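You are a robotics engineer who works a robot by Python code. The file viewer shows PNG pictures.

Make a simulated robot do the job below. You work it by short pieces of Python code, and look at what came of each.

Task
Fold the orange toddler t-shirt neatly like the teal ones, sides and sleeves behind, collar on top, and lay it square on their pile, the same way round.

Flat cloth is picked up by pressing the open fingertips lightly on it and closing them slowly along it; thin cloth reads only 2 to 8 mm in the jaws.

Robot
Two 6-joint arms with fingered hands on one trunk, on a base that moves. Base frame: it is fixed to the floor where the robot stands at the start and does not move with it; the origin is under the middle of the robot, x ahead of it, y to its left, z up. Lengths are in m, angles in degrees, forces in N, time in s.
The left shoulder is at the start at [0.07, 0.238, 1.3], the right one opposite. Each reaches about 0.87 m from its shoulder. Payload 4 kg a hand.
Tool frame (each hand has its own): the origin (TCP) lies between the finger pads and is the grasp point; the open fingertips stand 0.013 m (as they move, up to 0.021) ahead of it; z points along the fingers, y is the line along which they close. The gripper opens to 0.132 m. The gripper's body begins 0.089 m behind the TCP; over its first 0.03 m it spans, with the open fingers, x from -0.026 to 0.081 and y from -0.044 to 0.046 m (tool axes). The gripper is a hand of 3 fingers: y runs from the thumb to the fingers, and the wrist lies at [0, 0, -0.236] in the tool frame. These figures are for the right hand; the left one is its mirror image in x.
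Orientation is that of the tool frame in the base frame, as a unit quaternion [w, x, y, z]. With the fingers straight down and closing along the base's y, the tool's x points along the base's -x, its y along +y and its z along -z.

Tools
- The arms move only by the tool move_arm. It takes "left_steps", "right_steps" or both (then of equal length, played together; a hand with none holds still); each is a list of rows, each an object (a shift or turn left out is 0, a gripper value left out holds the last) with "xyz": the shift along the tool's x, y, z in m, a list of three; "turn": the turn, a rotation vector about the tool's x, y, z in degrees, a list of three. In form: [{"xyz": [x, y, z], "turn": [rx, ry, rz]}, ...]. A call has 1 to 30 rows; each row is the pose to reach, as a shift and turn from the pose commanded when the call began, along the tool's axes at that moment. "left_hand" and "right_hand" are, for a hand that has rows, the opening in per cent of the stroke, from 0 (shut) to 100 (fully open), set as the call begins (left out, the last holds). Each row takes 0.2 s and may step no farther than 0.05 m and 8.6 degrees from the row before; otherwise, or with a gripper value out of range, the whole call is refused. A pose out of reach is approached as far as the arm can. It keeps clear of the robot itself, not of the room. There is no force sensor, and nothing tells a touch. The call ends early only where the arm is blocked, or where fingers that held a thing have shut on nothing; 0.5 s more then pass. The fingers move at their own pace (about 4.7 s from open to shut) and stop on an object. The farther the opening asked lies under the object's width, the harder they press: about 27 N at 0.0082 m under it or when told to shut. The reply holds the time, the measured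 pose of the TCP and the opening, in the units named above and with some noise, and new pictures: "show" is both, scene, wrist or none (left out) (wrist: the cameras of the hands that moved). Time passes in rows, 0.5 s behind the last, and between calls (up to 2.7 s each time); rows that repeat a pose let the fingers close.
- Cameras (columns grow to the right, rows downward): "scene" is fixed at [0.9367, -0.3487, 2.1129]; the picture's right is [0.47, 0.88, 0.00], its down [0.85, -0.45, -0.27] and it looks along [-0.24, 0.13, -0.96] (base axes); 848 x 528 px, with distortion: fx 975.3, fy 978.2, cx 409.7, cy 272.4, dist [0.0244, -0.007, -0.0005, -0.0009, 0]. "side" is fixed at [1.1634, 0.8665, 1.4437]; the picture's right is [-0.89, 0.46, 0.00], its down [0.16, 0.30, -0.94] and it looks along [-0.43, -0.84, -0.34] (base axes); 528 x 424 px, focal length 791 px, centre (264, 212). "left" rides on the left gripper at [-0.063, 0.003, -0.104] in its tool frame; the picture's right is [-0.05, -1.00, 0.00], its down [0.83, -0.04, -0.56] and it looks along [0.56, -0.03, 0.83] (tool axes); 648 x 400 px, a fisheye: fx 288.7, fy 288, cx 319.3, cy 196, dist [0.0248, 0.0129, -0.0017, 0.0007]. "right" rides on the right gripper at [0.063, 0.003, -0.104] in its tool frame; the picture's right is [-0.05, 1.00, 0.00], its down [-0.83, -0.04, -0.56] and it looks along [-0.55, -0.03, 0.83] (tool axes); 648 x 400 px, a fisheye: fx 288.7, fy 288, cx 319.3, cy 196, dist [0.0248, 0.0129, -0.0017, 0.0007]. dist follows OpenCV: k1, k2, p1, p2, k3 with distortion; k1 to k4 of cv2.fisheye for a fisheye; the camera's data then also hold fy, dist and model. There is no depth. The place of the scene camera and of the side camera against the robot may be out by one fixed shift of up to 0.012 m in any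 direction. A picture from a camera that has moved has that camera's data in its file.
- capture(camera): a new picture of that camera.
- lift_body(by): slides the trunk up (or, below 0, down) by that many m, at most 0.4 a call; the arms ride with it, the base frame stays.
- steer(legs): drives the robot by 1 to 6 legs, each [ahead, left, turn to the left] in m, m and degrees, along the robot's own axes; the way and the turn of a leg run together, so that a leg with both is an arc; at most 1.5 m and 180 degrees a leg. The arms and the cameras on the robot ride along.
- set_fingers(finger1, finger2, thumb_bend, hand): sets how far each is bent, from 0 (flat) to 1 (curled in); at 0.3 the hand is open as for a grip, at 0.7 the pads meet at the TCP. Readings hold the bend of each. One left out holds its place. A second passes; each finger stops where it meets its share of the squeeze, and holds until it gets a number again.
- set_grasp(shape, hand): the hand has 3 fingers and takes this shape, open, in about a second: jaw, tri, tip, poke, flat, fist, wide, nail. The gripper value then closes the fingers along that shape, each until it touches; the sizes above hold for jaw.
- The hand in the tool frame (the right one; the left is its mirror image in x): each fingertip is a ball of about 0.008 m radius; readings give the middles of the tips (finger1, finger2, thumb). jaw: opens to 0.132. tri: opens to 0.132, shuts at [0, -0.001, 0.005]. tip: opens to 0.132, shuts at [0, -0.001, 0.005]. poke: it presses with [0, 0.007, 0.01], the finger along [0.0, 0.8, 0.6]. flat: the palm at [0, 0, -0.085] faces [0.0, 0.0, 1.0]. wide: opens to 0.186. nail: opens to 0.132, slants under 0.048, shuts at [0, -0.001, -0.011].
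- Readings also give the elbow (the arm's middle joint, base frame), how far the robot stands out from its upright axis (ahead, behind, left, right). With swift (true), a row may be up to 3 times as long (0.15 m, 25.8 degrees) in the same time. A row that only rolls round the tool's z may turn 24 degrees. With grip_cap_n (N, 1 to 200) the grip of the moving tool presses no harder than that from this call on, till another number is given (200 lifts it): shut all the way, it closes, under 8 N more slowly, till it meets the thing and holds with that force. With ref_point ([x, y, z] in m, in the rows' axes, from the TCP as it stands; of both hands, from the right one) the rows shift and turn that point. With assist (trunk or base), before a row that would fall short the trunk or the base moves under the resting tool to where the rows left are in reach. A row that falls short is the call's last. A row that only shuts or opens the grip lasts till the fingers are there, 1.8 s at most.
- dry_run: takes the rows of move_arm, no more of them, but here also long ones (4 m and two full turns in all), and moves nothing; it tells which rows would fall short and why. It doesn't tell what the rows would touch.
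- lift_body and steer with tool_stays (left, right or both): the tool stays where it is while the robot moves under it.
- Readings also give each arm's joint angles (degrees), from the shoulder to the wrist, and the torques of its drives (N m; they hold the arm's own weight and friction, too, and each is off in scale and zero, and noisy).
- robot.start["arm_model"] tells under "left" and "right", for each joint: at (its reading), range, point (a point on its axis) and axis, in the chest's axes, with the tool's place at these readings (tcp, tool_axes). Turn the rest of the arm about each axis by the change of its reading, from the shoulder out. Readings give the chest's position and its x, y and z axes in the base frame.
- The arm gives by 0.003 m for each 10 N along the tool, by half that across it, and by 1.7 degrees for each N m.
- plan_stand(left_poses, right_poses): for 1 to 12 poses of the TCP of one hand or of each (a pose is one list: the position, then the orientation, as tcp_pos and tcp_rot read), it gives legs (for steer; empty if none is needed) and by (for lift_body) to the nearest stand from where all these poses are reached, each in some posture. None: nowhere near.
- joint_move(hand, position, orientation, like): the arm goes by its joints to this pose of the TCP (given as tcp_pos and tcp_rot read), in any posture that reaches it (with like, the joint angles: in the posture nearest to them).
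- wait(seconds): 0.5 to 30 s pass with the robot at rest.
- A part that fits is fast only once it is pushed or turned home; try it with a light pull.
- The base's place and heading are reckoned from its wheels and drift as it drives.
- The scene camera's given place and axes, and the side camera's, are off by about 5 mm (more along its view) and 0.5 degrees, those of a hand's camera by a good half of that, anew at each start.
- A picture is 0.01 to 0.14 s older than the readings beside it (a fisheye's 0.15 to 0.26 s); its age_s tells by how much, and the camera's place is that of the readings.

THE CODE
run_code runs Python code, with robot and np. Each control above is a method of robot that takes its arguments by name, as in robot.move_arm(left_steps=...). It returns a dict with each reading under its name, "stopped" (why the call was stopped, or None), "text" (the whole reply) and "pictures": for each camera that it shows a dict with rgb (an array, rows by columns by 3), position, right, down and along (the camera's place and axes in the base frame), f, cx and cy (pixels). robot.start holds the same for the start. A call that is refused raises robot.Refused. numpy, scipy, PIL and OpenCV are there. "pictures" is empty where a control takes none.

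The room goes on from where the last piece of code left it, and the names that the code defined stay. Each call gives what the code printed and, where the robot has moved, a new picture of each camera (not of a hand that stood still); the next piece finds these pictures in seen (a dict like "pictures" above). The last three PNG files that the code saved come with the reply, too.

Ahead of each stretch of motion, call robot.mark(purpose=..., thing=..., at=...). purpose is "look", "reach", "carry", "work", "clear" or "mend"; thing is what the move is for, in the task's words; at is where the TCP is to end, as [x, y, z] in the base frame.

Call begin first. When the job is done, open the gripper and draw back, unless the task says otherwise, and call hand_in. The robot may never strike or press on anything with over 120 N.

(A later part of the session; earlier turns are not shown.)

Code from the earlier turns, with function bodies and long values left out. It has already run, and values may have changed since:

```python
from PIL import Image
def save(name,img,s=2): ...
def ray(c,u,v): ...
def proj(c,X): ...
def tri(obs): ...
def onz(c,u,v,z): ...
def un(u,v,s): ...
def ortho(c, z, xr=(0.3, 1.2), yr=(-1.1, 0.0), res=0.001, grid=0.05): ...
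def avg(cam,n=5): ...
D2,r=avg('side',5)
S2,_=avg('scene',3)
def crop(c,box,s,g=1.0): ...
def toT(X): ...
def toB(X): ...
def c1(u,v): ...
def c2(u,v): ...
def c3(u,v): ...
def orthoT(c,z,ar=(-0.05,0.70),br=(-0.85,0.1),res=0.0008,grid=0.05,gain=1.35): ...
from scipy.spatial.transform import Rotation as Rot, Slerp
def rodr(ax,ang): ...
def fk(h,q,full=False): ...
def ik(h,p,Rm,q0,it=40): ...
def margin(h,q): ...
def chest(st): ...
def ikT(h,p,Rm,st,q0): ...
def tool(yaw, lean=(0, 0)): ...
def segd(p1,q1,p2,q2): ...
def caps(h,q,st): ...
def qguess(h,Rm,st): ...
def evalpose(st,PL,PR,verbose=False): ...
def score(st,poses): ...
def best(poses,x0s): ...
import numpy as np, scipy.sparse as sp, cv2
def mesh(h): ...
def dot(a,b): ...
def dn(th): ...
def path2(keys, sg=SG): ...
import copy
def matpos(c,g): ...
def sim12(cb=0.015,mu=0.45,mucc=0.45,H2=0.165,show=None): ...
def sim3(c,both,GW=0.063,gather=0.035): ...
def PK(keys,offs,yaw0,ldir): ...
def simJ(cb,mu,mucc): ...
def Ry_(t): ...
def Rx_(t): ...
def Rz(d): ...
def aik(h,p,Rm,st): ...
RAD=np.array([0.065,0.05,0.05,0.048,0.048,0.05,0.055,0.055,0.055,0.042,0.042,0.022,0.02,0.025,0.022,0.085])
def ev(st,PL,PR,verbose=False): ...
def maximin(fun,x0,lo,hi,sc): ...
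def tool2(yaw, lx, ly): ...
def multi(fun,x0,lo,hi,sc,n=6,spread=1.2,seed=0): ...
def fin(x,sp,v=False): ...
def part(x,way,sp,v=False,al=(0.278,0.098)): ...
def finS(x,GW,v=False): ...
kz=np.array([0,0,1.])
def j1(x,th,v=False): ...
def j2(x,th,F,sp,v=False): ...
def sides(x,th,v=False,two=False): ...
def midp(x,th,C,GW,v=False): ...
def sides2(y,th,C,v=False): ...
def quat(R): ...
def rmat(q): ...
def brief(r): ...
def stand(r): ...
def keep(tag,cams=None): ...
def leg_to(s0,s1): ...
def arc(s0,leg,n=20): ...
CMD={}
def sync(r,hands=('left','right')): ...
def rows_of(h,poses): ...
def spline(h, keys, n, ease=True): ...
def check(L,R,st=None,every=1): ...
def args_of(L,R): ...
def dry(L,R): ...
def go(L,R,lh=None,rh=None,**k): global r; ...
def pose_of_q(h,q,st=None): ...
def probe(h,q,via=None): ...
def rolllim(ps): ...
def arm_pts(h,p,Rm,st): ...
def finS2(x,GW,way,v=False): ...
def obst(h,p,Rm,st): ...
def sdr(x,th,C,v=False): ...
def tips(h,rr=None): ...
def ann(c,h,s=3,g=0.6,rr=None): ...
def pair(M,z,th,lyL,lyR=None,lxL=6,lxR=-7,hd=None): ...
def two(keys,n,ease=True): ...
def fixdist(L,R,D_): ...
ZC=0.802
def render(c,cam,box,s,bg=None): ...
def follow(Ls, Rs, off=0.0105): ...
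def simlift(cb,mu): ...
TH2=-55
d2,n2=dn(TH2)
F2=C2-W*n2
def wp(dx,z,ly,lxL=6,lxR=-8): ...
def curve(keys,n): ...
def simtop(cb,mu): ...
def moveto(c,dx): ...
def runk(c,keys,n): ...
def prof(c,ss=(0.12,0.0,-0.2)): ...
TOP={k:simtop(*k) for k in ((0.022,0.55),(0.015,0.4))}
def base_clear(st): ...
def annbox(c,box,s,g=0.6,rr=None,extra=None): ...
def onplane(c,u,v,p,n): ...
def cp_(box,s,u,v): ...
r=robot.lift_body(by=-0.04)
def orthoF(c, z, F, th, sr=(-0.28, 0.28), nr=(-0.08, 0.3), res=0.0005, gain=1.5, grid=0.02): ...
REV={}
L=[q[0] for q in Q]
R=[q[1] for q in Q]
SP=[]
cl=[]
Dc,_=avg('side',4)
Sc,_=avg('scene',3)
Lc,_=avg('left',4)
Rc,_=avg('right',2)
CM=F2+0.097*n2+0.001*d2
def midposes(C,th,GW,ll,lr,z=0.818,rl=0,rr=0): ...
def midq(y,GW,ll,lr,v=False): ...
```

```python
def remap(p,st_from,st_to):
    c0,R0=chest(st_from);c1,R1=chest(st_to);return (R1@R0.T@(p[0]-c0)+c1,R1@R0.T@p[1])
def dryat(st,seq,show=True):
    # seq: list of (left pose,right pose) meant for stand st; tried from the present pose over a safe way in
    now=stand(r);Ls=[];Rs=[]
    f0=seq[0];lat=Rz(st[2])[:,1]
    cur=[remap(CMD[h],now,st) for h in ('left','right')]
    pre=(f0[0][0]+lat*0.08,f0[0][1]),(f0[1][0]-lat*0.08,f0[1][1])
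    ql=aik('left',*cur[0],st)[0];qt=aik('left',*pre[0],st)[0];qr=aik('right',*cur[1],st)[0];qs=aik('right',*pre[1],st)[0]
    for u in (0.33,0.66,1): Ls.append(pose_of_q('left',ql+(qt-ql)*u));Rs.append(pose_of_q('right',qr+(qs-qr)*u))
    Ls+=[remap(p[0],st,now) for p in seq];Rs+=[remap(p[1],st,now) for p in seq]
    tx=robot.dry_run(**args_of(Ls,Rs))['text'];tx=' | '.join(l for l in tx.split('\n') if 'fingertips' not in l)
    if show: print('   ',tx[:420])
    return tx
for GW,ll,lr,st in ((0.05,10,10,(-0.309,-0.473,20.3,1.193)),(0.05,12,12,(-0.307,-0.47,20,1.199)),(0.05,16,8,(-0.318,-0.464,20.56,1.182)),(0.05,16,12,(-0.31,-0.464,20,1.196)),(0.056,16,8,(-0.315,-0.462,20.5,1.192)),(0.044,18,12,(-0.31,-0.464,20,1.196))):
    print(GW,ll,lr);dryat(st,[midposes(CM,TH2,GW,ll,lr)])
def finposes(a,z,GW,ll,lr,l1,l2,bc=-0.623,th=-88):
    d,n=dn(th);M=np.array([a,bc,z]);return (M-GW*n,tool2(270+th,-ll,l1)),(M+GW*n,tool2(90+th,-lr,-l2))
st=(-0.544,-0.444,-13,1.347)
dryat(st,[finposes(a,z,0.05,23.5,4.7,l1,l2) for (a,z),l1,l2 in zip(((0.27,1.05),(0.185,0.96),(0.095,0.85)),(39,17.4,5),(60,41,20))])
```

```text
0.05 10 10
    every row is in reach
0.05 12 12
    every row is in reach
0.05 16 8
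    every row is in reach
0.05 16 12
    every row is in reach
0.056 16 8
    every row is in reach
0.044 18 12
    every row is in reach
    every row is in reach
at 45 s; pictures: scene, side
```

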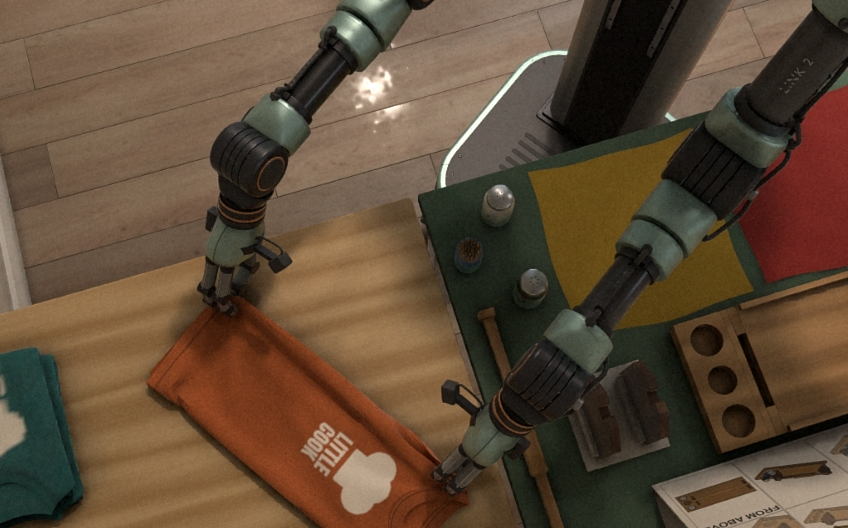

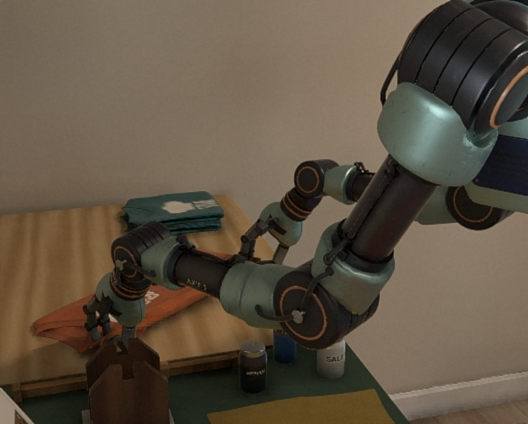

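```python
print('test of hand-to-hand check:');dryat((-0.31,-0.464,20,1.196),[midposes(CM,TH2,0.015,20,20)])
robot.mark(purpose='work',thing='orange toddler t-shirt',at=toB(wp(0.028,0.823,-35)[1][0]).tolist())
Q=[wp(0.031,0.823,-35,lxL=7),wp(0.028,0.823,-35,lxL=7)];go([q[0] for q in Q],[q[1] for q in Q])
K=[(0.028,0.8235,-33),(0.0275,0.8245,-29),(0.027,0.825,-25),(0.026,0.8245,-21),(0.024,0.824,-17),(0.021,0.824,-14),(0.015,0.824,-12),(0.007,0.824,-11),(-0.003,0.824,-10),(-0.014,0.8245,-10),(-0.025,0.828,-10),(-0.033,0.838,-10),(-0.036,0.856,-11),(-0.034,0.88,-13),(-0.03,0.90,-15)]
Q=[wp(*k,lxL=7) for k in K];L=[q[0] for q in Q];R=[q[1] for q in Q]
w=check(L,R,every=7);x=dry(L,R)
print(min((np.linalg.norm(arm_pts('left',*p,stand(r))[2][:,None]-np.array(SP)[None],axis=2)-RAD[:,None]).min() for p in L))
robot.mark(purpose='clear',thing='orange toddler t-shirt',at=toB(R[-1][0]).tolist())
if x['text'].startswith('every'): go(L,R,lh=25,rh=25)
```

```text
test of hand-to-hand check:
    every row is in reach
left cmd [ 0.375  -0.0714  0.823 ] err mm [ 0.3 -0.7 -0.9] rot err [-0.06  0.18 -0.16]
right cmd [ 0.0678 -0.2865  0.823 ] err mm [-0.4 -1.1 -0.6] rot err [-0.07  0.28 -0.11]
t 45.7 stopped None
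left T [ 0.3753 -0.0721  0.8221] gap 0.0009 q [22.2, -2.3, 0.0, 69.1, 4.8, -56.2, -2.1] 
    tq [11.83, -0.3, 0.46, 6.24, 0.21, 0.21, -0.12] tips [[-0.0119, 0.0056, 0.007], [0.0122, 0.0087, 0.0054], [0.0003, -0.0117, 0.0047]] bend [0.7, 0.7, 0.68]
right T [ 0.0674 -0.2876  0.8224] gap 0.0 q [24.0, -2.3, 0.0, 66.4, 8.0, -55.7, -5.9] 
    tq [13.94, -0.9, 0.32, 5.85, 0.15, 0.48, 0.04] tips [[0.0118, 0.0029, 0.0058], [-0.0115, 0.0035, 0.0054], [-0.0003, -0.0105, 0.0042]] bend [0.71, 0.71, 0.7]
stand [ -0.161   0.381 -56.077   1.323] out [0.7, 0.27, 0.3, 0.3]
  L [ 25.  -2.  66.   5. -58.  -2.] R [ 27.  -2.  63.   7. -57.  -5.] jm 13.6 arm 0.239 wall 0.504 base 0.045
  L [ 39.  -2.  49.   5. -77.   1.] R [ 42.  -2.  44.   7. -75.  -2.] jm 13.6 arm 0.239 wall 0.486 base 0.045
  L [ 28.  -3.  80.   4. -93.   2.] R [ 30.  -3.  78.   6. -92.  -0.] jm 14.5 arm 0.239 wall 0.529 base 0.045
left max step 0.024 m 4.0 deg
right max step 0.024 m 4.0 deg
worst 11.2
every row is in reach
left fingertips at the last pose, as now bent (base frame): [[0.833, -0.223, 0.895], [0.856, -0.215, 0.895], [0.838, -0.203, 0.892]]
right fingertips at the last pose, as now bent (base frame): [[0.512, -0.361, 0.895], [0.491, -0.372, 0.893], [0.495, -0.354, 0.892]]
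0.06268195181273928
left cmd [ 0.3417 -0.0239  0.9   ] err mm [ 0.7 -0.4 -0.9] rot err [0.21 0.09 0.01]
right cmd [ 0.0345 -0.239   0.9   ] err mm [-0.6 -0.9 -1.3] rot err [ 0.32 -0.21 -0.16]
t 49.2 stopped None
left T [ 0.3424 -0.0243  0.8991] gap 0.0319 q [27.2, -2.5, 0.0, 81.9, 4.2, -94.0, 1.8] 
    tq [11.86, -1.57, 0.58, 6.19, 0.29, 0.05, -0.11] tips [[-0.0122, 0.0253, 0.0059], [0.012, 0.0252, 0.0065], [-0.0003, -0.0242, 0.0038]] bend [0.6, 0.6, 0.6]
right T [ 0.0339 -0.2399  0.8987] gap 0.0336 q [28.7, -3.0, 0.0, 79.5, 5.2, -93.3, -0.2] 
    tq [14.63, -1.29, 0.28, 6.1, 0.22, 0.27, 0.02] tips [[0.0117, 0.0234, 0.0049], [-0.0125, 0.0241, 0.0056], [-0.0002, -0.0264, 0.0041]] bend [0.6, 0.6, 0.59]
stand [ -0.161   0.381 -56.077   1.323] out [0.67, 0.27, 0.3, 0.3]
at 49 s; pictures: scene, right, left, side
```

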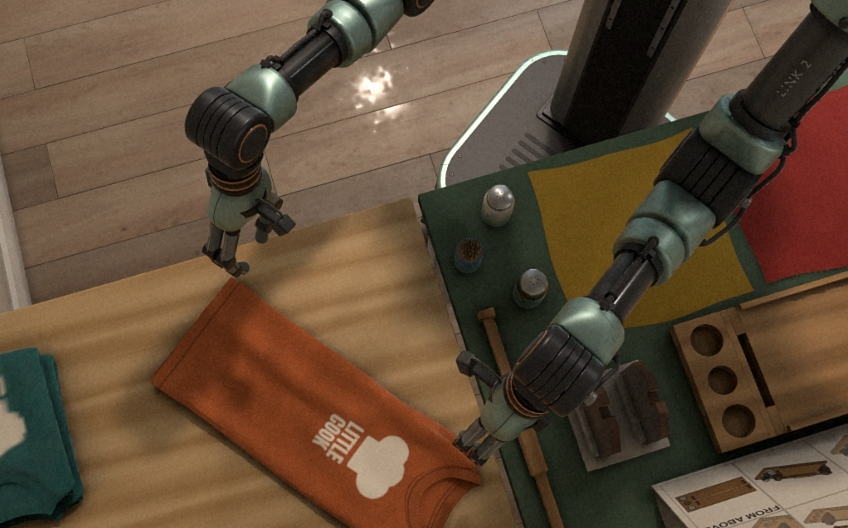

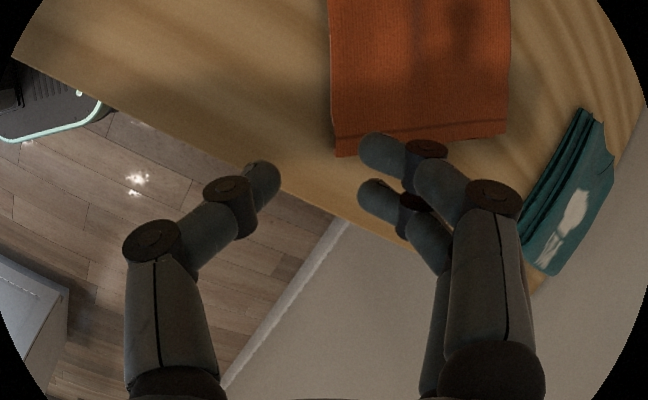

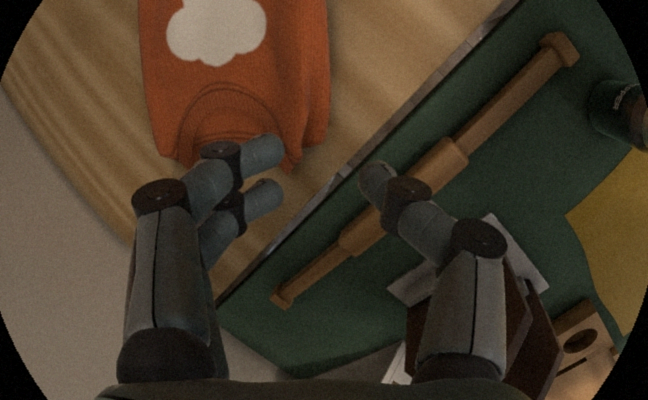

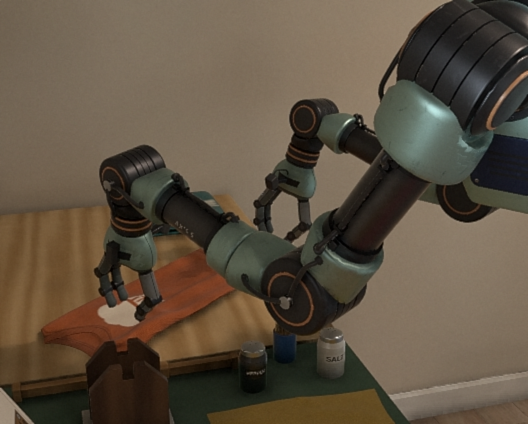

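```python
keep('released1')
Dc,_=avg('side',3);Sc,_=avg('scene',3);Lc,_=avg('left',4);Rc,_=avg('right',2);S_strip=Sc
Image.fromarray(np.vstack([orthoF(Sc,0.804,F2,TH2,nr=(-0.04,0.24),res=0.0004),np.hstack([orthoF(Lc,0.809,F2,TH2,sr=(0,0.28),nr=(-0.04,0.24),gain=2,res=0.0004),orthoF(Rc,0.809,F2,TH2,sr=(-0.28,0),nr=(-0.04,0.24),gain=2,res=0.0004)])[:,:1400]])).save('e2.png')
Image.fromarray(np.hstack([crop(Lc,(110,0,360,200),4,0.5),crop(Rc,(300,0,550,200),4,0.5)])).save('e3.png')
Image.fromarray(crop(Dc,(20,230,260,370),7,0.6)).save('e1.png')
```

```text
at 49 s; pictures: e2.png, e3.png, e1.png
```

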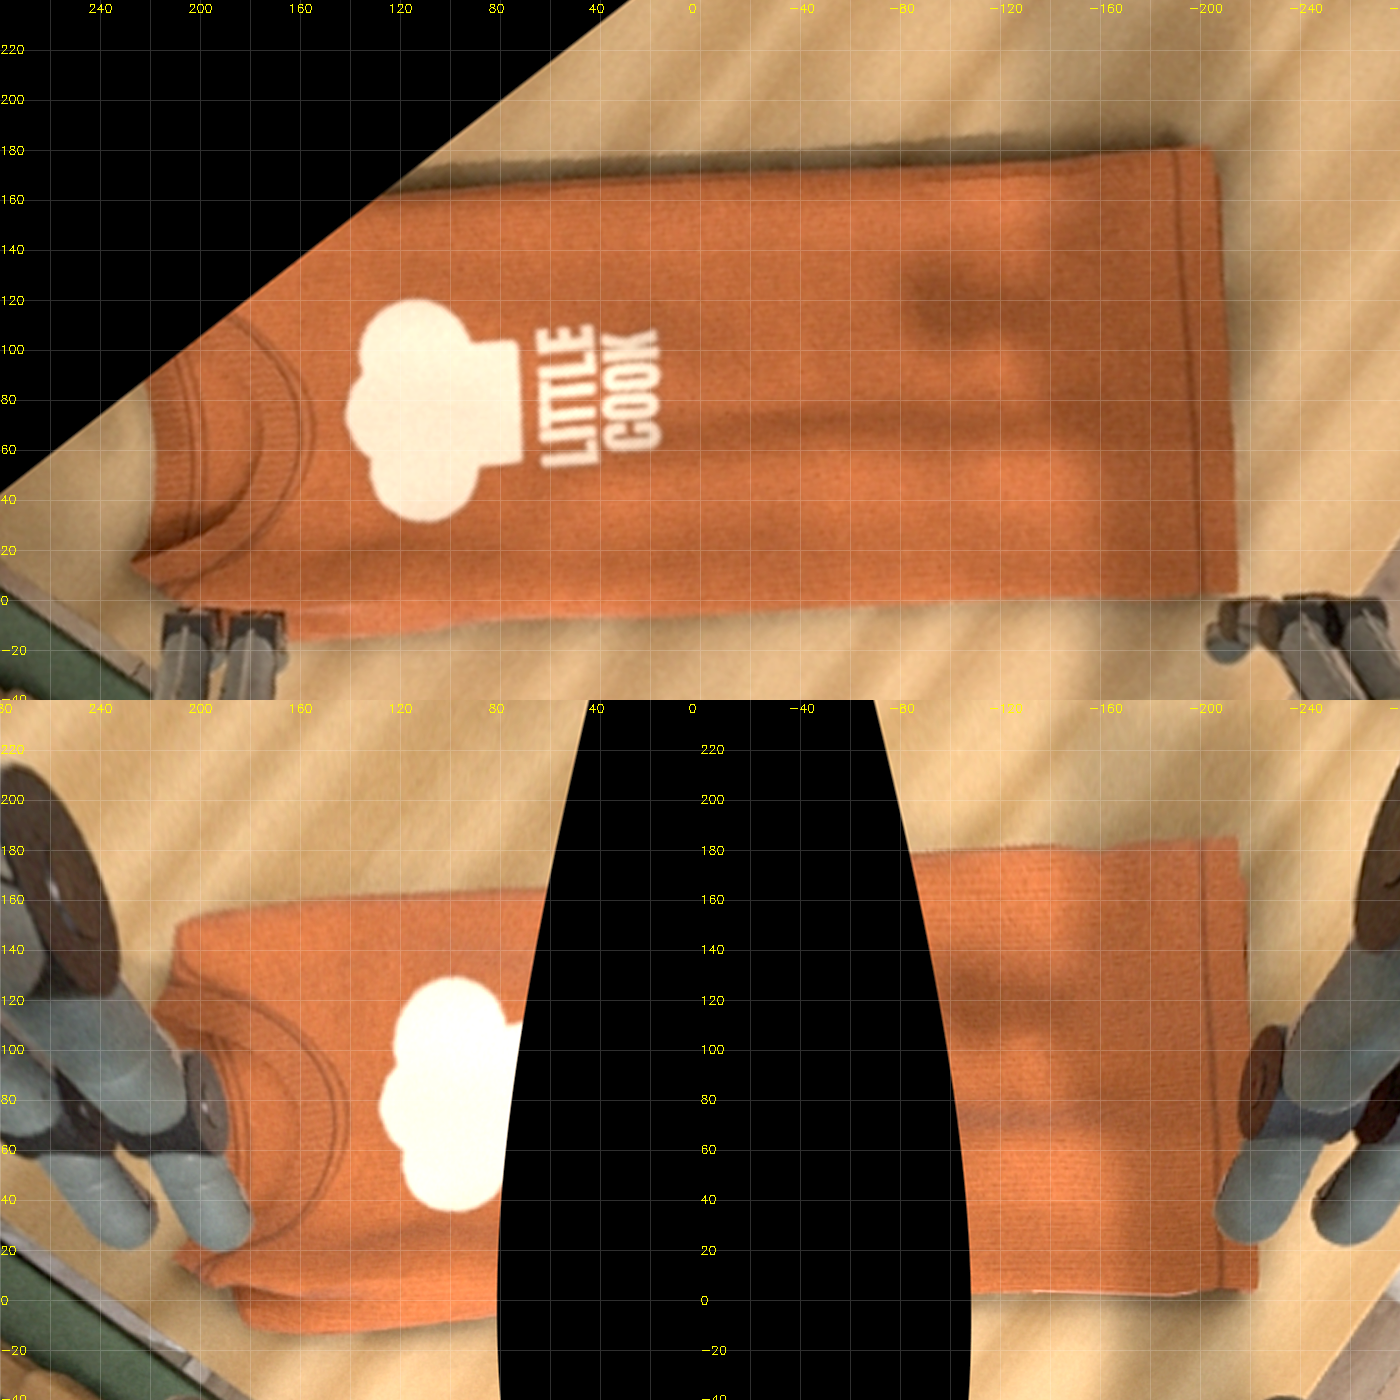

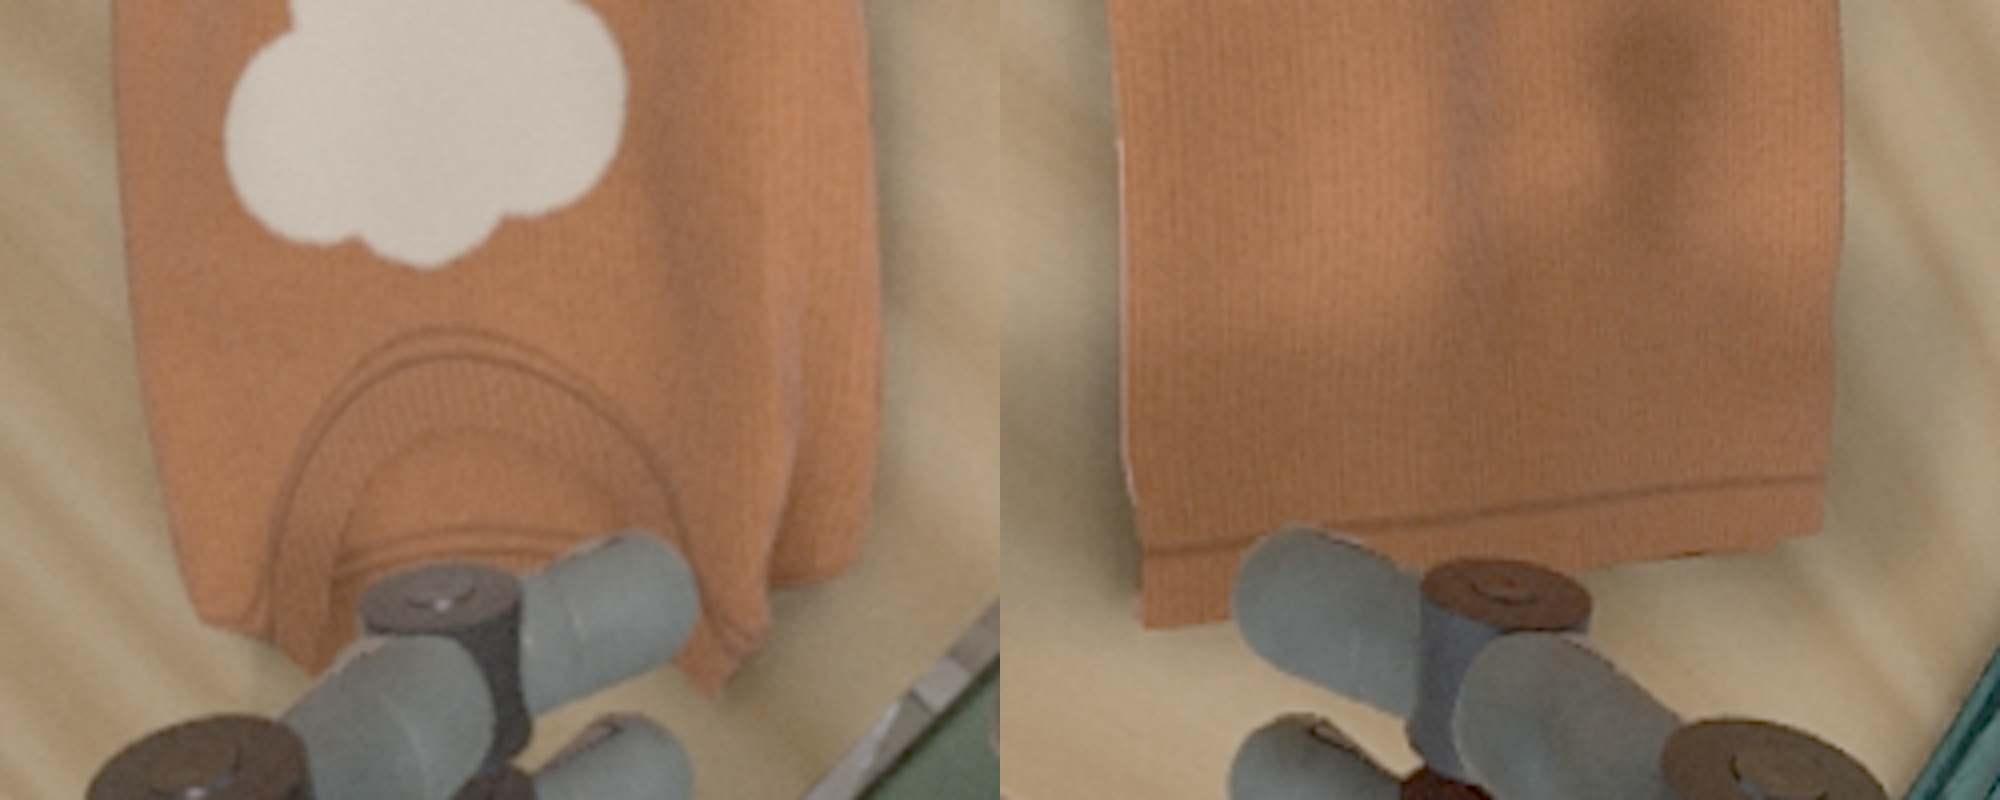

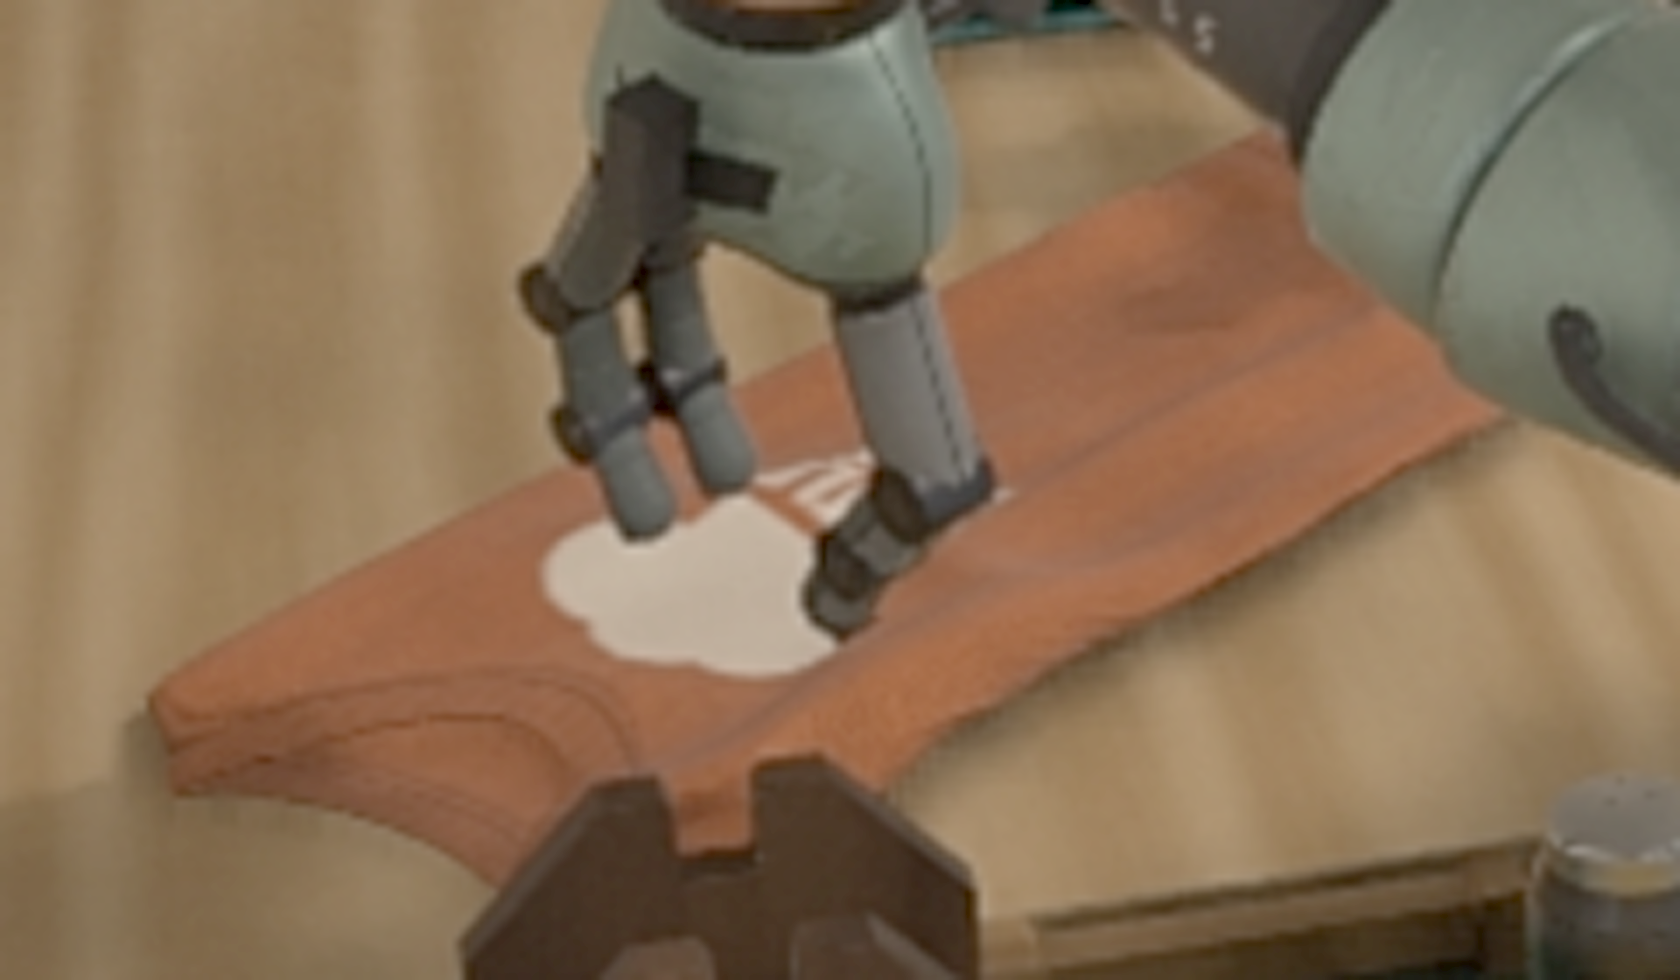

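```python
TH3=-52.8;d3,n3=dn(TH3);CM=F2+0.0835*n2+0.005*d2;print(CM)
def strip_state(k):
    c=copy.deepcopy(REV[k]);K=curve([(0.192,0.975,-52),(0.14,0.953,-46),(0.088,0.905,-40),(0.058,0.85,-37),(0.012,0.822,-35)],16);Q=[wp(*k_) for k_ in K]
    c.run(3.2,follow([q[0] for q in Q],[q[1] for q in Q]));c.run(1.0);return c
STRIP={k:strip_state(k) for k in TOP}
def simfinal(c,GW,s0=-0.008,gather=0.034,path=None,both=True):
    c=copy.deepcopy(c);c.pile=True;c.sx=1
    g=[matpos(c,np.array([s0,w])) for w in (-GW,GW)];M=(g[0]+g[1])/2;dd=g[1]-g[0];th=np.degrees(np.arctan2(dd[1],dd[0]));d,n=dn(th);M[2]=0
    c.pins=[];offs=[]
    for w in (-GW,GW):
        q=c.x-(M+w*n);lx=-(q@n);ly=q@d
        for top in ((True,False) if both else (True,)):
            isb=np.abs(c.U[:,1])<0.085;g_=gather if top else gather-0.003
            k=np.where((np.abs(lx)<0.018)&(np.abs(ly)<g_)&(isb if top else ~isb))[0];c.pins.append([k,lx[k],ly[k],g_]);offs.append((0,w,0.0105 if top else 0.0135))
    k0=(M[0],M[1],0.0155,th,0)
    c.run(1.0,PK([(0,*k0),(1,*k0)],offs,90,'d'),lambda u:u)
    c.run(2.6,PK([(0,*k0),(1,*(M+0.01*d)[:2],0.15,th,-15),(2,*(M+0.02*d)[:2],0.28,th,-40)],offs,90,'d'))
    c.run(3,PK([(0,*(M+0.02*d)[:2],0.28,th,-40),(1,0.28,-0.62,0.28,-88,-45)],offs,90,'d'))
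    hang=copy.deepcopy(c);return hang,offs
def simlay(hang,offs,path):
    c=copy.deepcopy(hang);K=curve(path,18);keys=[(i,a,-0.623+(a-0.174)*0.035,z-ZC,-88,ln) for i,(a,z,ln) in enumerate(K)]
    c.run(3.6,PK(keys,offs,90,'d'));c.run(0.4,PK([(0,*keys[-1][1:]),(1,*keys[-1][1:])],offs,90,'d'));c.run(0.8);return c
B2=((0.0,0.36),(-0.77,-0.47));HB=((0,0.36),(-0.3,0))
PATH=[(0.28,1.082,-45),(0.275,1.05,-45),(0.19,0.965,-33),(0.13,0.895,-25),(0.098,0.858,-25)]
rows=[];HANG={}
for k in TOP:
    for GW in (0.044,0.052,0.06):
        hg,offs=simfinal(STRIP[k],GW);HANG[k,GW]=(hg,offs);c=simlay(hg,offs,PATH)
        rows.append(np.vstack([hg.draw(0,box=HB)[:300,:250],hg.draw(90,box=HB)[:300,:250],c.draw(box=B2)[:300,:250],c.draw('under',box=B2)[:300,:250]]))
Image.fromarray(np.hstack(rows)).save('s3.png')
```

```text
[ 0.2684 -0.2138  0.    ]
at 49 s; pictures: s3.png
```

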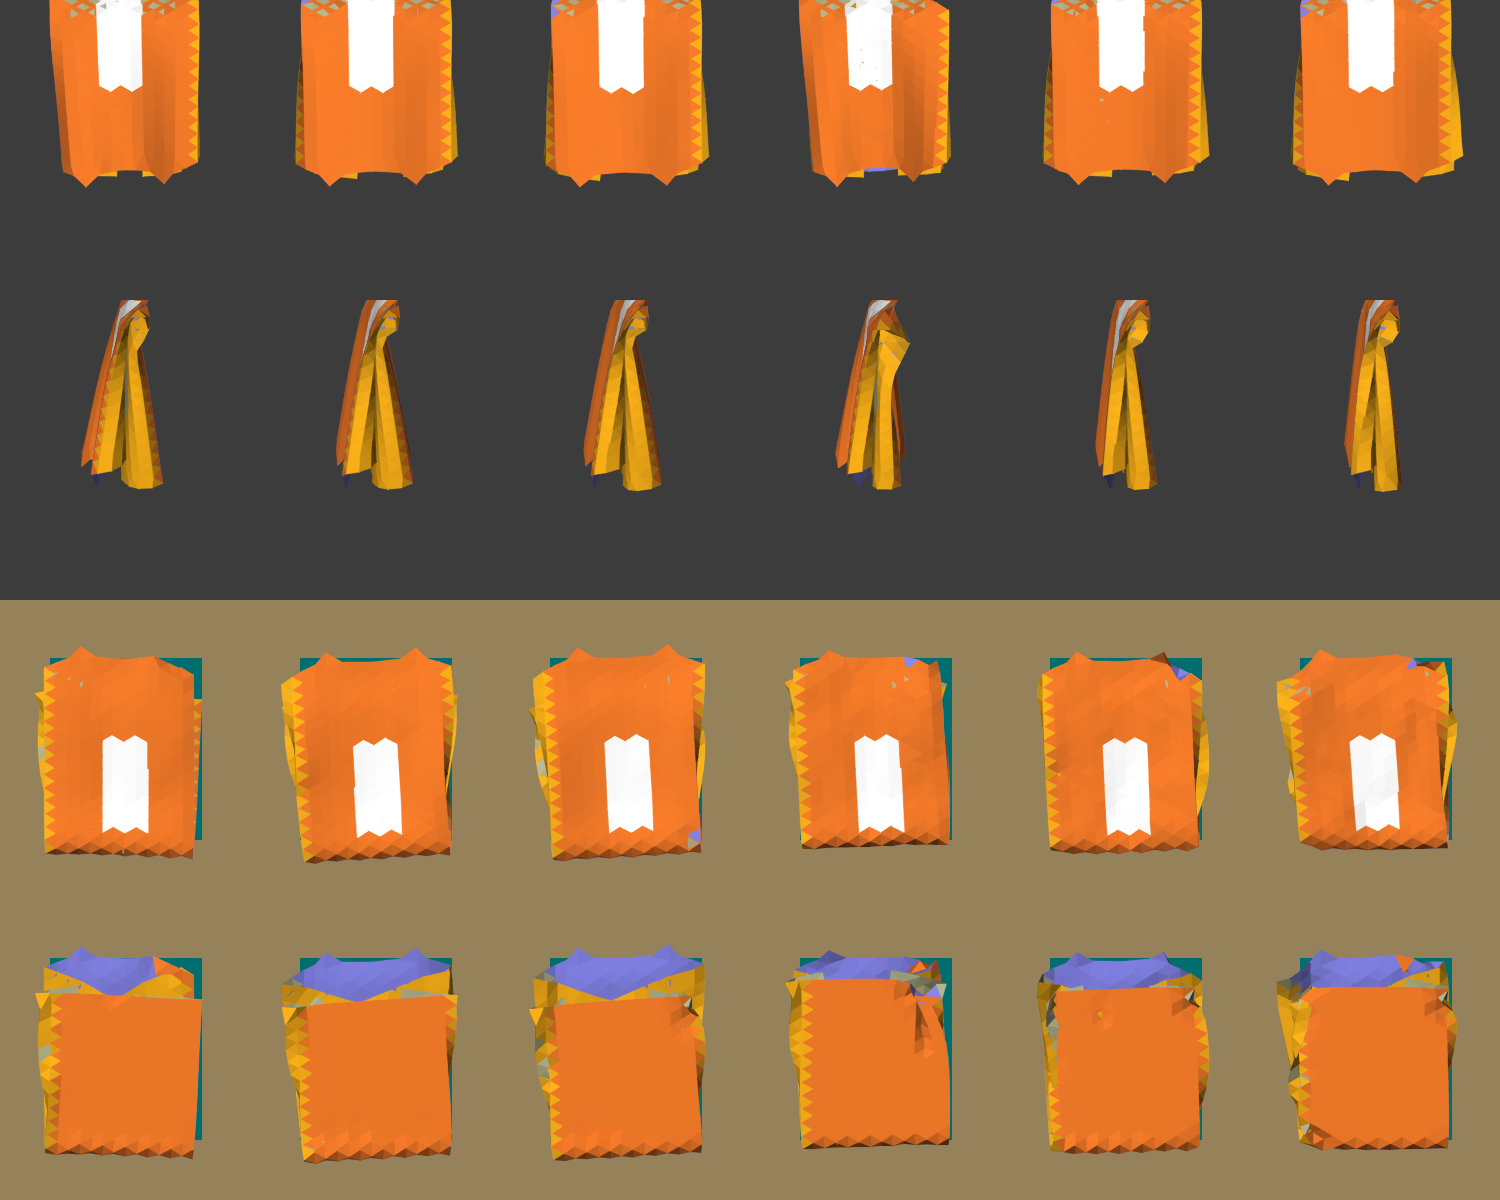

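```python
CM=F2+0.083*n2+0.013*d2;GW=0.048;LL,LR=16,8;print(CM)
def midq(y,v=False,wb=110):
    st=y[:4];o=[[base_clear(st)*wb,(-0.12-st[0])*400]]
    for z in (0.818,0.86): o.append(np.delete(ev(st,*midposes(CM,TH3,GW,LL,LR,z),v),12))
    return np.concatenate(o)
for wb in (150,100,60):
    s,y=multi(lambda y:midq(y,wb=wb),[-0.31,-0.45,18,1.2],[-0.6,-0.6,-20,1.0],[0,0.3,60,1.48],[.03,.04,6,.06],n=4)
    print(round(s,1),y.round(3));midq(y,True)
```

```text
[ 0.2746 -0.2088  0.    ]
4.5 [-0.311 -0.461 21.749  1.16 ]
  L [  44.  -14.   67.    5. -105. -154.] R [ 62. -17.  33.   0. -97.  -0.] jm 4.5 arm 0.006 wall 0.063 base 0.030
  L [  47.  -14.   70.    5. -110. -153.] R [  64.  -18.   38.    0. -103.    0.] jm 4.5 arm 0.006 wall 0.063 base 0.030
4.2 [-0.314 -0.451 20.664  1.161]
  L [  43.  -14.   69.    5. -105. -153.] R [ 62. -17.  33.   0. -96.  -1.] jm 4.2 arm 0.006 wall 0.070 base 0.042
  L [  46.  -14.   71.    5. -111. -152.] R [  64.  -18.   38.    0. -103.   -0.] jm 4.2 arm 0.006 wall 0.070 base 0.042
3.7 [-0.317 -0.436 18.912  1.163]
  L [  41.  -14.   71.    4. -106. -152.] R [ 63. -18.  32.  -0. -96.  -2.] jm 3.7 arm 0.006 wall 0.082 base 0.061
  L [  44.  -14.   74.    4. -111. -150.] R [  64.  -18.   37.    0. -103.   -2.] jm 3.7 arm 0.006 wall 0.082 base 0.061
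at 49 s; pictures: none, as the robot has not moved
```

```python
ST3=(-0.315,-0.443,19.7,1.165);now=stand(r)
HOV=midposes(CM,TH3,0.060,17,10,0.865,5,-5)
ev(ST3,*HOV,True)
TL,TR=remap(HOV[0],ST3,now),remap(HOV[1],ST3,now)
def jpath(h,target,n,st=None,via=None,lag=None):
    st=st or stand(r);q0=aik(h,*CMD[h],st)[0];q1=aik(h,*target,st)[0];out=[]
    e0=(CMD[h][0]-pose_of_q(h,q0,st)[0],CMD[h][1]@pose_of_q(h,q0,st)[1].T);e1=(target[0]-pose_of_q(h,q1,st)[0],target[1]@pose_of_q(h,q1,st)[1].T)
    for i in range(1,n+1):
        u=i/n;u=0.7*u+0.3*(3*u*u-2*u**3);q=q0+(q1-q0)*u
        if lag is not None: q[1]=q0[1]+(q1[1]-q0[1])*u**lag
        p,R_=pose_of_q(h,q,st)
        E=Rot.from_rotvec((1-u)*Rot.from_matrix(e0[1]).as_rotvec()+u*Rot.from_matrix(e1[1]).as_rotvec()).as_matrix()
        out.append((p+(1-u)*e0[0]+u*e1[0],E@R_))
    return out
L=jpath('left',TL,24,lag=1.6);R=jpath('right',TR,24,lag=1.6)
w=check(L,R,every=4);x=dry(L,R);print(np.round([p[0] for p in L[::4]],3))
print(min((np.linalg.norm(arm_pts('left',*p,stand(r))[2][:,None]-np.array(SP)[None],axis=2)-RAD[:,None]).min() for p in L))
for mid in (None,(-0.37,-0.02,-18,now[3])):
    ss=[now]+([mid] if mid else [])+[ST3];legs=[leg_to(a,b) for a,b in zip(ss,ss[1:])];A_=sum([arc(a,l,10) for a,l in zip(ss,legs)],[])
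    print(np.round(legs,3));print(' clear',np.round([base_clear(s) for s in A_],3))
    print(' hands',np.round([remap(TR,now,s)[0][:2] for s in A_[1::2]],2).tolist(),min(ev(s,remap(TL,now,s),remap(TR,now,s))[-1]/200 for s in A_))
```

```text
L [  41.  -14.   81.    2. -110. -154.] R [  57.  -17.   50.    1. -104.   -4.] jm 2.6 arm 0.036 wall 0.076 base 0.052
  L [ 29.  -3.  80.   4. -94.  -3.] R [ 31.  -3.  77.   5. -93.  -0.] jm 14.6 arm 0.239 wall 0.526 base 0.045
  L [ 30.  -3.  80.   4. -96. -26.] R [ 35.  -4.  73.   5. -94.  -1.] jm 14.4 arm 0.236 wall 0.515 base 0.045
  L [ 33.  -5.  80.   4. -99. -54.] R [ 40.  -5.  68.   4. -97.  -1.] jm 13.2 arm 0.232 wall 0.507 base 0.045
  L [  35.   -7.   81.    3. -103.  -83.] R [ 45.  -8.  62.   3. -99.  -2.] jm 10.9 arm 0.194 wall 0.506 base 0.045
  L [  37.  -10.   81.    3. -106. -112.] R [  50.  -11.   57.    3. -101.   -3.] jm 8.0 arm 0.141 wall 0.512 base 0.045
  L [  39.  -12.   81.    3. -109. -138.] R [  55.  -15.   53.    2. -103.   -3.] jm 4.8 arm 0.074 wall 0.524 base 0.045
  L [  41.  -14.   81.    2. -110. -154.] R [  57.  -17.   50.    1. -104.   -4.] jm 2.6 arm 0.036 wall 0.534 base 0.045
left max step 0.009 m 7.8 deg
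right max step 0.011 m 1.1 deg
worst 2.6
every row is in reach
left fingertips at the last pose, as now bent (base frame): [[0.73, -0.23, 1.011], [0.712, -0.244, 1.018], [0.754, -0.274, 1.021]]
right fingertips at the last pose, as now bent (base frame): [[0.671, -0.341, 1.021], [0.654, -0.357, 1.017], [0.63, -0.311, 1.016]]
[[ 0.342 -0.025  0.903]
 [ 0.338 -0.031  0.919]
 [ 0.328 -0.041  0.94 ]
 [ 0.31  -0.054  0.963]
 [ 0.288 -0.067  0.986]
 [ 0.264 -0.079  1.009]]
0.11375660785850811
[[ 0.119 -0.894 75.777]]
 clear [0.104 0.096 0.094 0.097 0.107 0.128 0.147 0.162 0.151 0.052]
 hands [[0.19, -0.21], [0.21, -0.23], [0.24, -0.25], [0.28, -0.26], [0.31, -0.26]] 0.07566909270004918
[[ 0.076 -0.454 38.077]
 [ 0.05  -0.432 37.7  ]]
 clear [0.097 0.101 0.094 0.09  0.086 0.085 0.085 0.086 0.089 0.094 0.106 0.12
 0.132 0.14  0.15  0.158 0.167 0.149 0.1   0.052]
 hands [[0.18, -0.2], [0.19, -0.22], [0.21, -0.23], [0.22, -0.24], [0.24, -0.26], [0.25, -0.26], [0.27, -0.26], [0.28, -0.26], [0.3, -0.26], [0.31, -0.26]] 0.07619345015403545
at 49 s; pictures: scene, side
```

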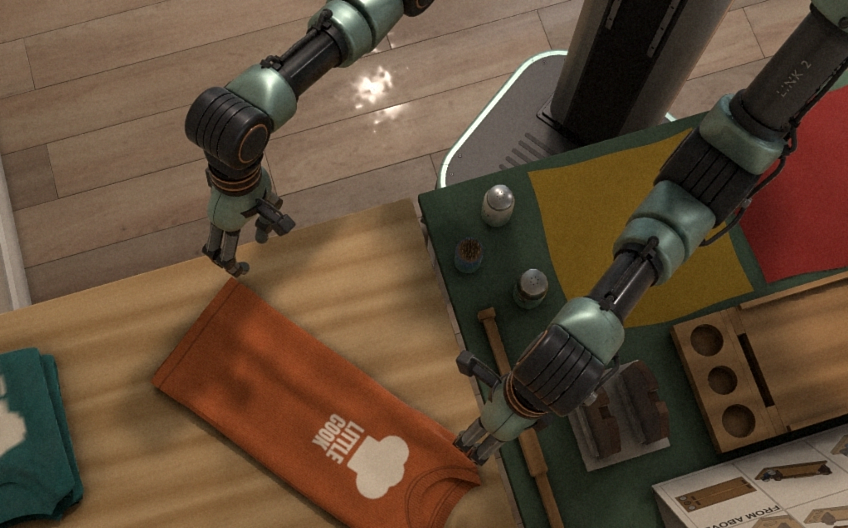

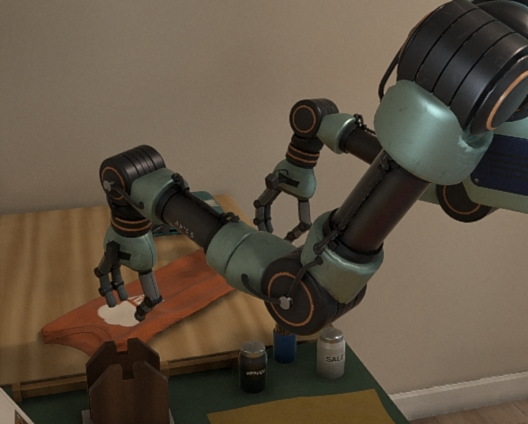

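```python
robot.mark(purpose='reach',thing='orange toddler t-shirt',at=toB(midposes(CM,TH3,GW,LL,LR)[1][0]).tolist())
go(L,R,lh=47,rh=47)
if not r['stopped']:
    s0=stand(r);lg=leg_to(s0,(ST3[0]-0.002,ST3[1]+0.002,ST3[2]-0.5,s0[3]));print(lg)
    r=robot.steer(legs=[lg]);sync(r);brief(r)
```

```text
left cmd [ 0.2482 -0.0864  1.0234] err mm [ 0.3 -0.7 -0.8] rot err [-0.01  0.26  0.04]
right cmd [ 0.1734 -0.1802  1.0234] err mm [-0.3 -0.2 -1.1] rot err [ 0.17 -0.14 -0.05]
t 54.5 stopped None
left T [ 0.2485 -0.0871  1.0226] gap 0.0615 q [39.4, -14.4, 0.0, 83.3, 2.5, -111.4, -154.2] 
    tq [13.84, -3.17, 0.62, 5.25, 0.44, -0.04, -0.05] tips [[-0.0116, 0.039, 0.0058], [0.0121, 0.0393, 0.0049], [-0.0001, -0.0399, 0.0039]] bend [0.51, 0.51, 0.51]
right T [ 0.1731 -0.1803  1.0223] gap 0.0612 q [55.5, -17.4, 0.0, 53.8, 0.3, -106.1, -3.7] 
    tq [18.29, -3.45, 0.25, 5.84, 0.19, 0.1, -0.01] tips [[0.0122, 0.0385, 0.0052], [-0.0121, 0.0391, 0.0048], [-0.0002, -0.0398, 0.0042]] bend [0.51, 0.51, 0.51]
stand [ -0.161   0.381 -56.077   1.323] out [0.72, 0.27, 0.3, 0.31]
[0.12048060403368731, -0.8916348144479564, 75.2774880967465]
t 59.5 stopped None
left T [ 0.2329 -0.135   1.0229] gap 0.0615 q [39.4, -14.4, 0.0, 83.4, 2.5, -111.5, -154.0] 
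    tq [14.5, -3.27, 0.69, 5.19, 0.44, 0.02, -0.11] tips [[-0.0116, 0.039, 0.0058], [0.0121, 0.0393, 0.0049], [-0.0001, -0.0399, 0.0039]] bend [0.51, 0.51, 0.51]
right T [ 0.3094 -0.2283  1.0223] gap 0.0612 q [55.5, -17.3, 0.0, 53.8, 0.4, -106.1, -3.7] 
    tq [19.05, -3.08, 0.22, 5.27, 0.21, 0.2, 0.04] tips [[0.0122, 0.0385, 0.0052], [-0.0121, 0.0391, 0.0048], [-0.0002, -0.0398, 0.0042]] bend [0.51, 0.51, 0.51]
stand [-0.306 -0.441 22.123  1.323] out [0.72, 0.27, 0.31, 0.3]
at 59 s; pictures: scene, right, left, side
```

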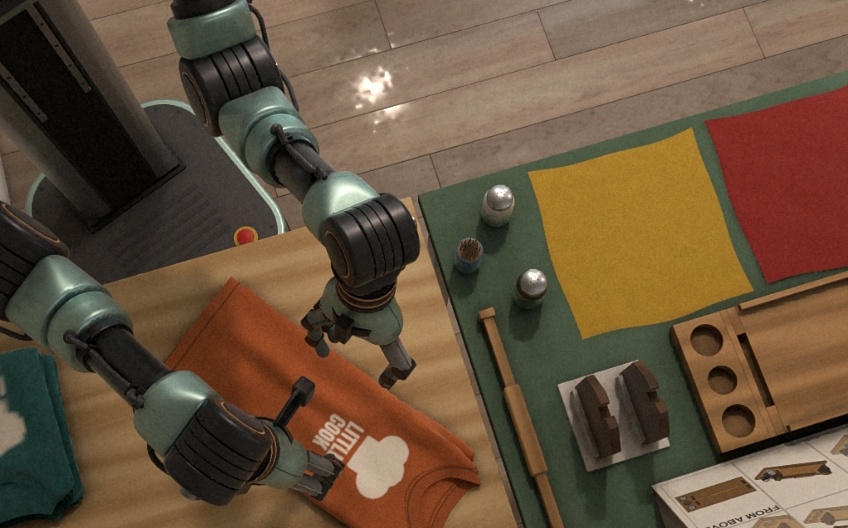

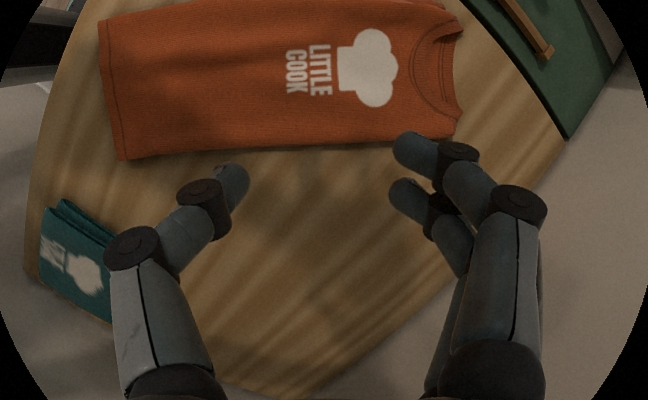

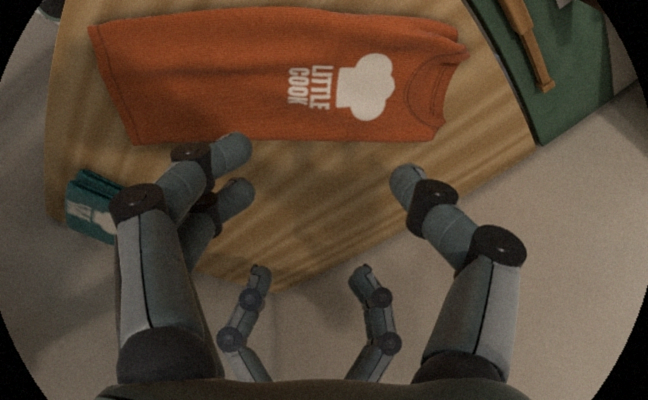

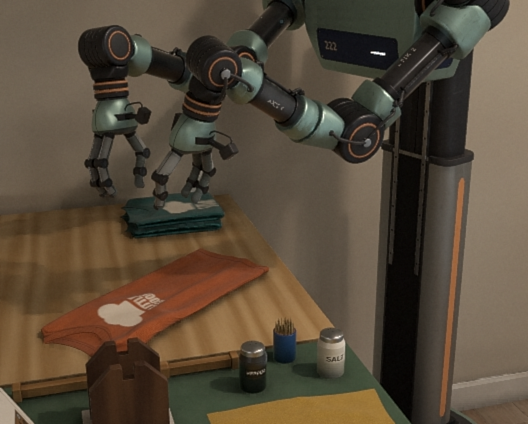

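```python
keep('stand3')
Lc,_=avg('left',4);Rc,_=avg('right',2);L6,R6=Lc,Rc
kw=dict(sr=(-0.27,0.27),nr=(-0.12,0.12),res=0.0004)
Image.fromarray(np.vstack([orthoF(S_strip,0.804,CM,TH3,**kw),orthoF(Lc,0.809,CM,TH3,gain=1.8,**kw),orthoF(Rc,0.809,CM,TH3,gain=1.8,**kw)])).save('f1.png')
Image.fromarray(np.hstack([orthoT(Rc,0.801,(-0.05,0.7),(-0.82,0.12),0.001),orthoT(Lc,0.801,(-0.05,0.7),(-0.82,0.12),0.001)])).save('f2.png')
```

```text
at 59 s; pictures: f1.png, f2.png
```

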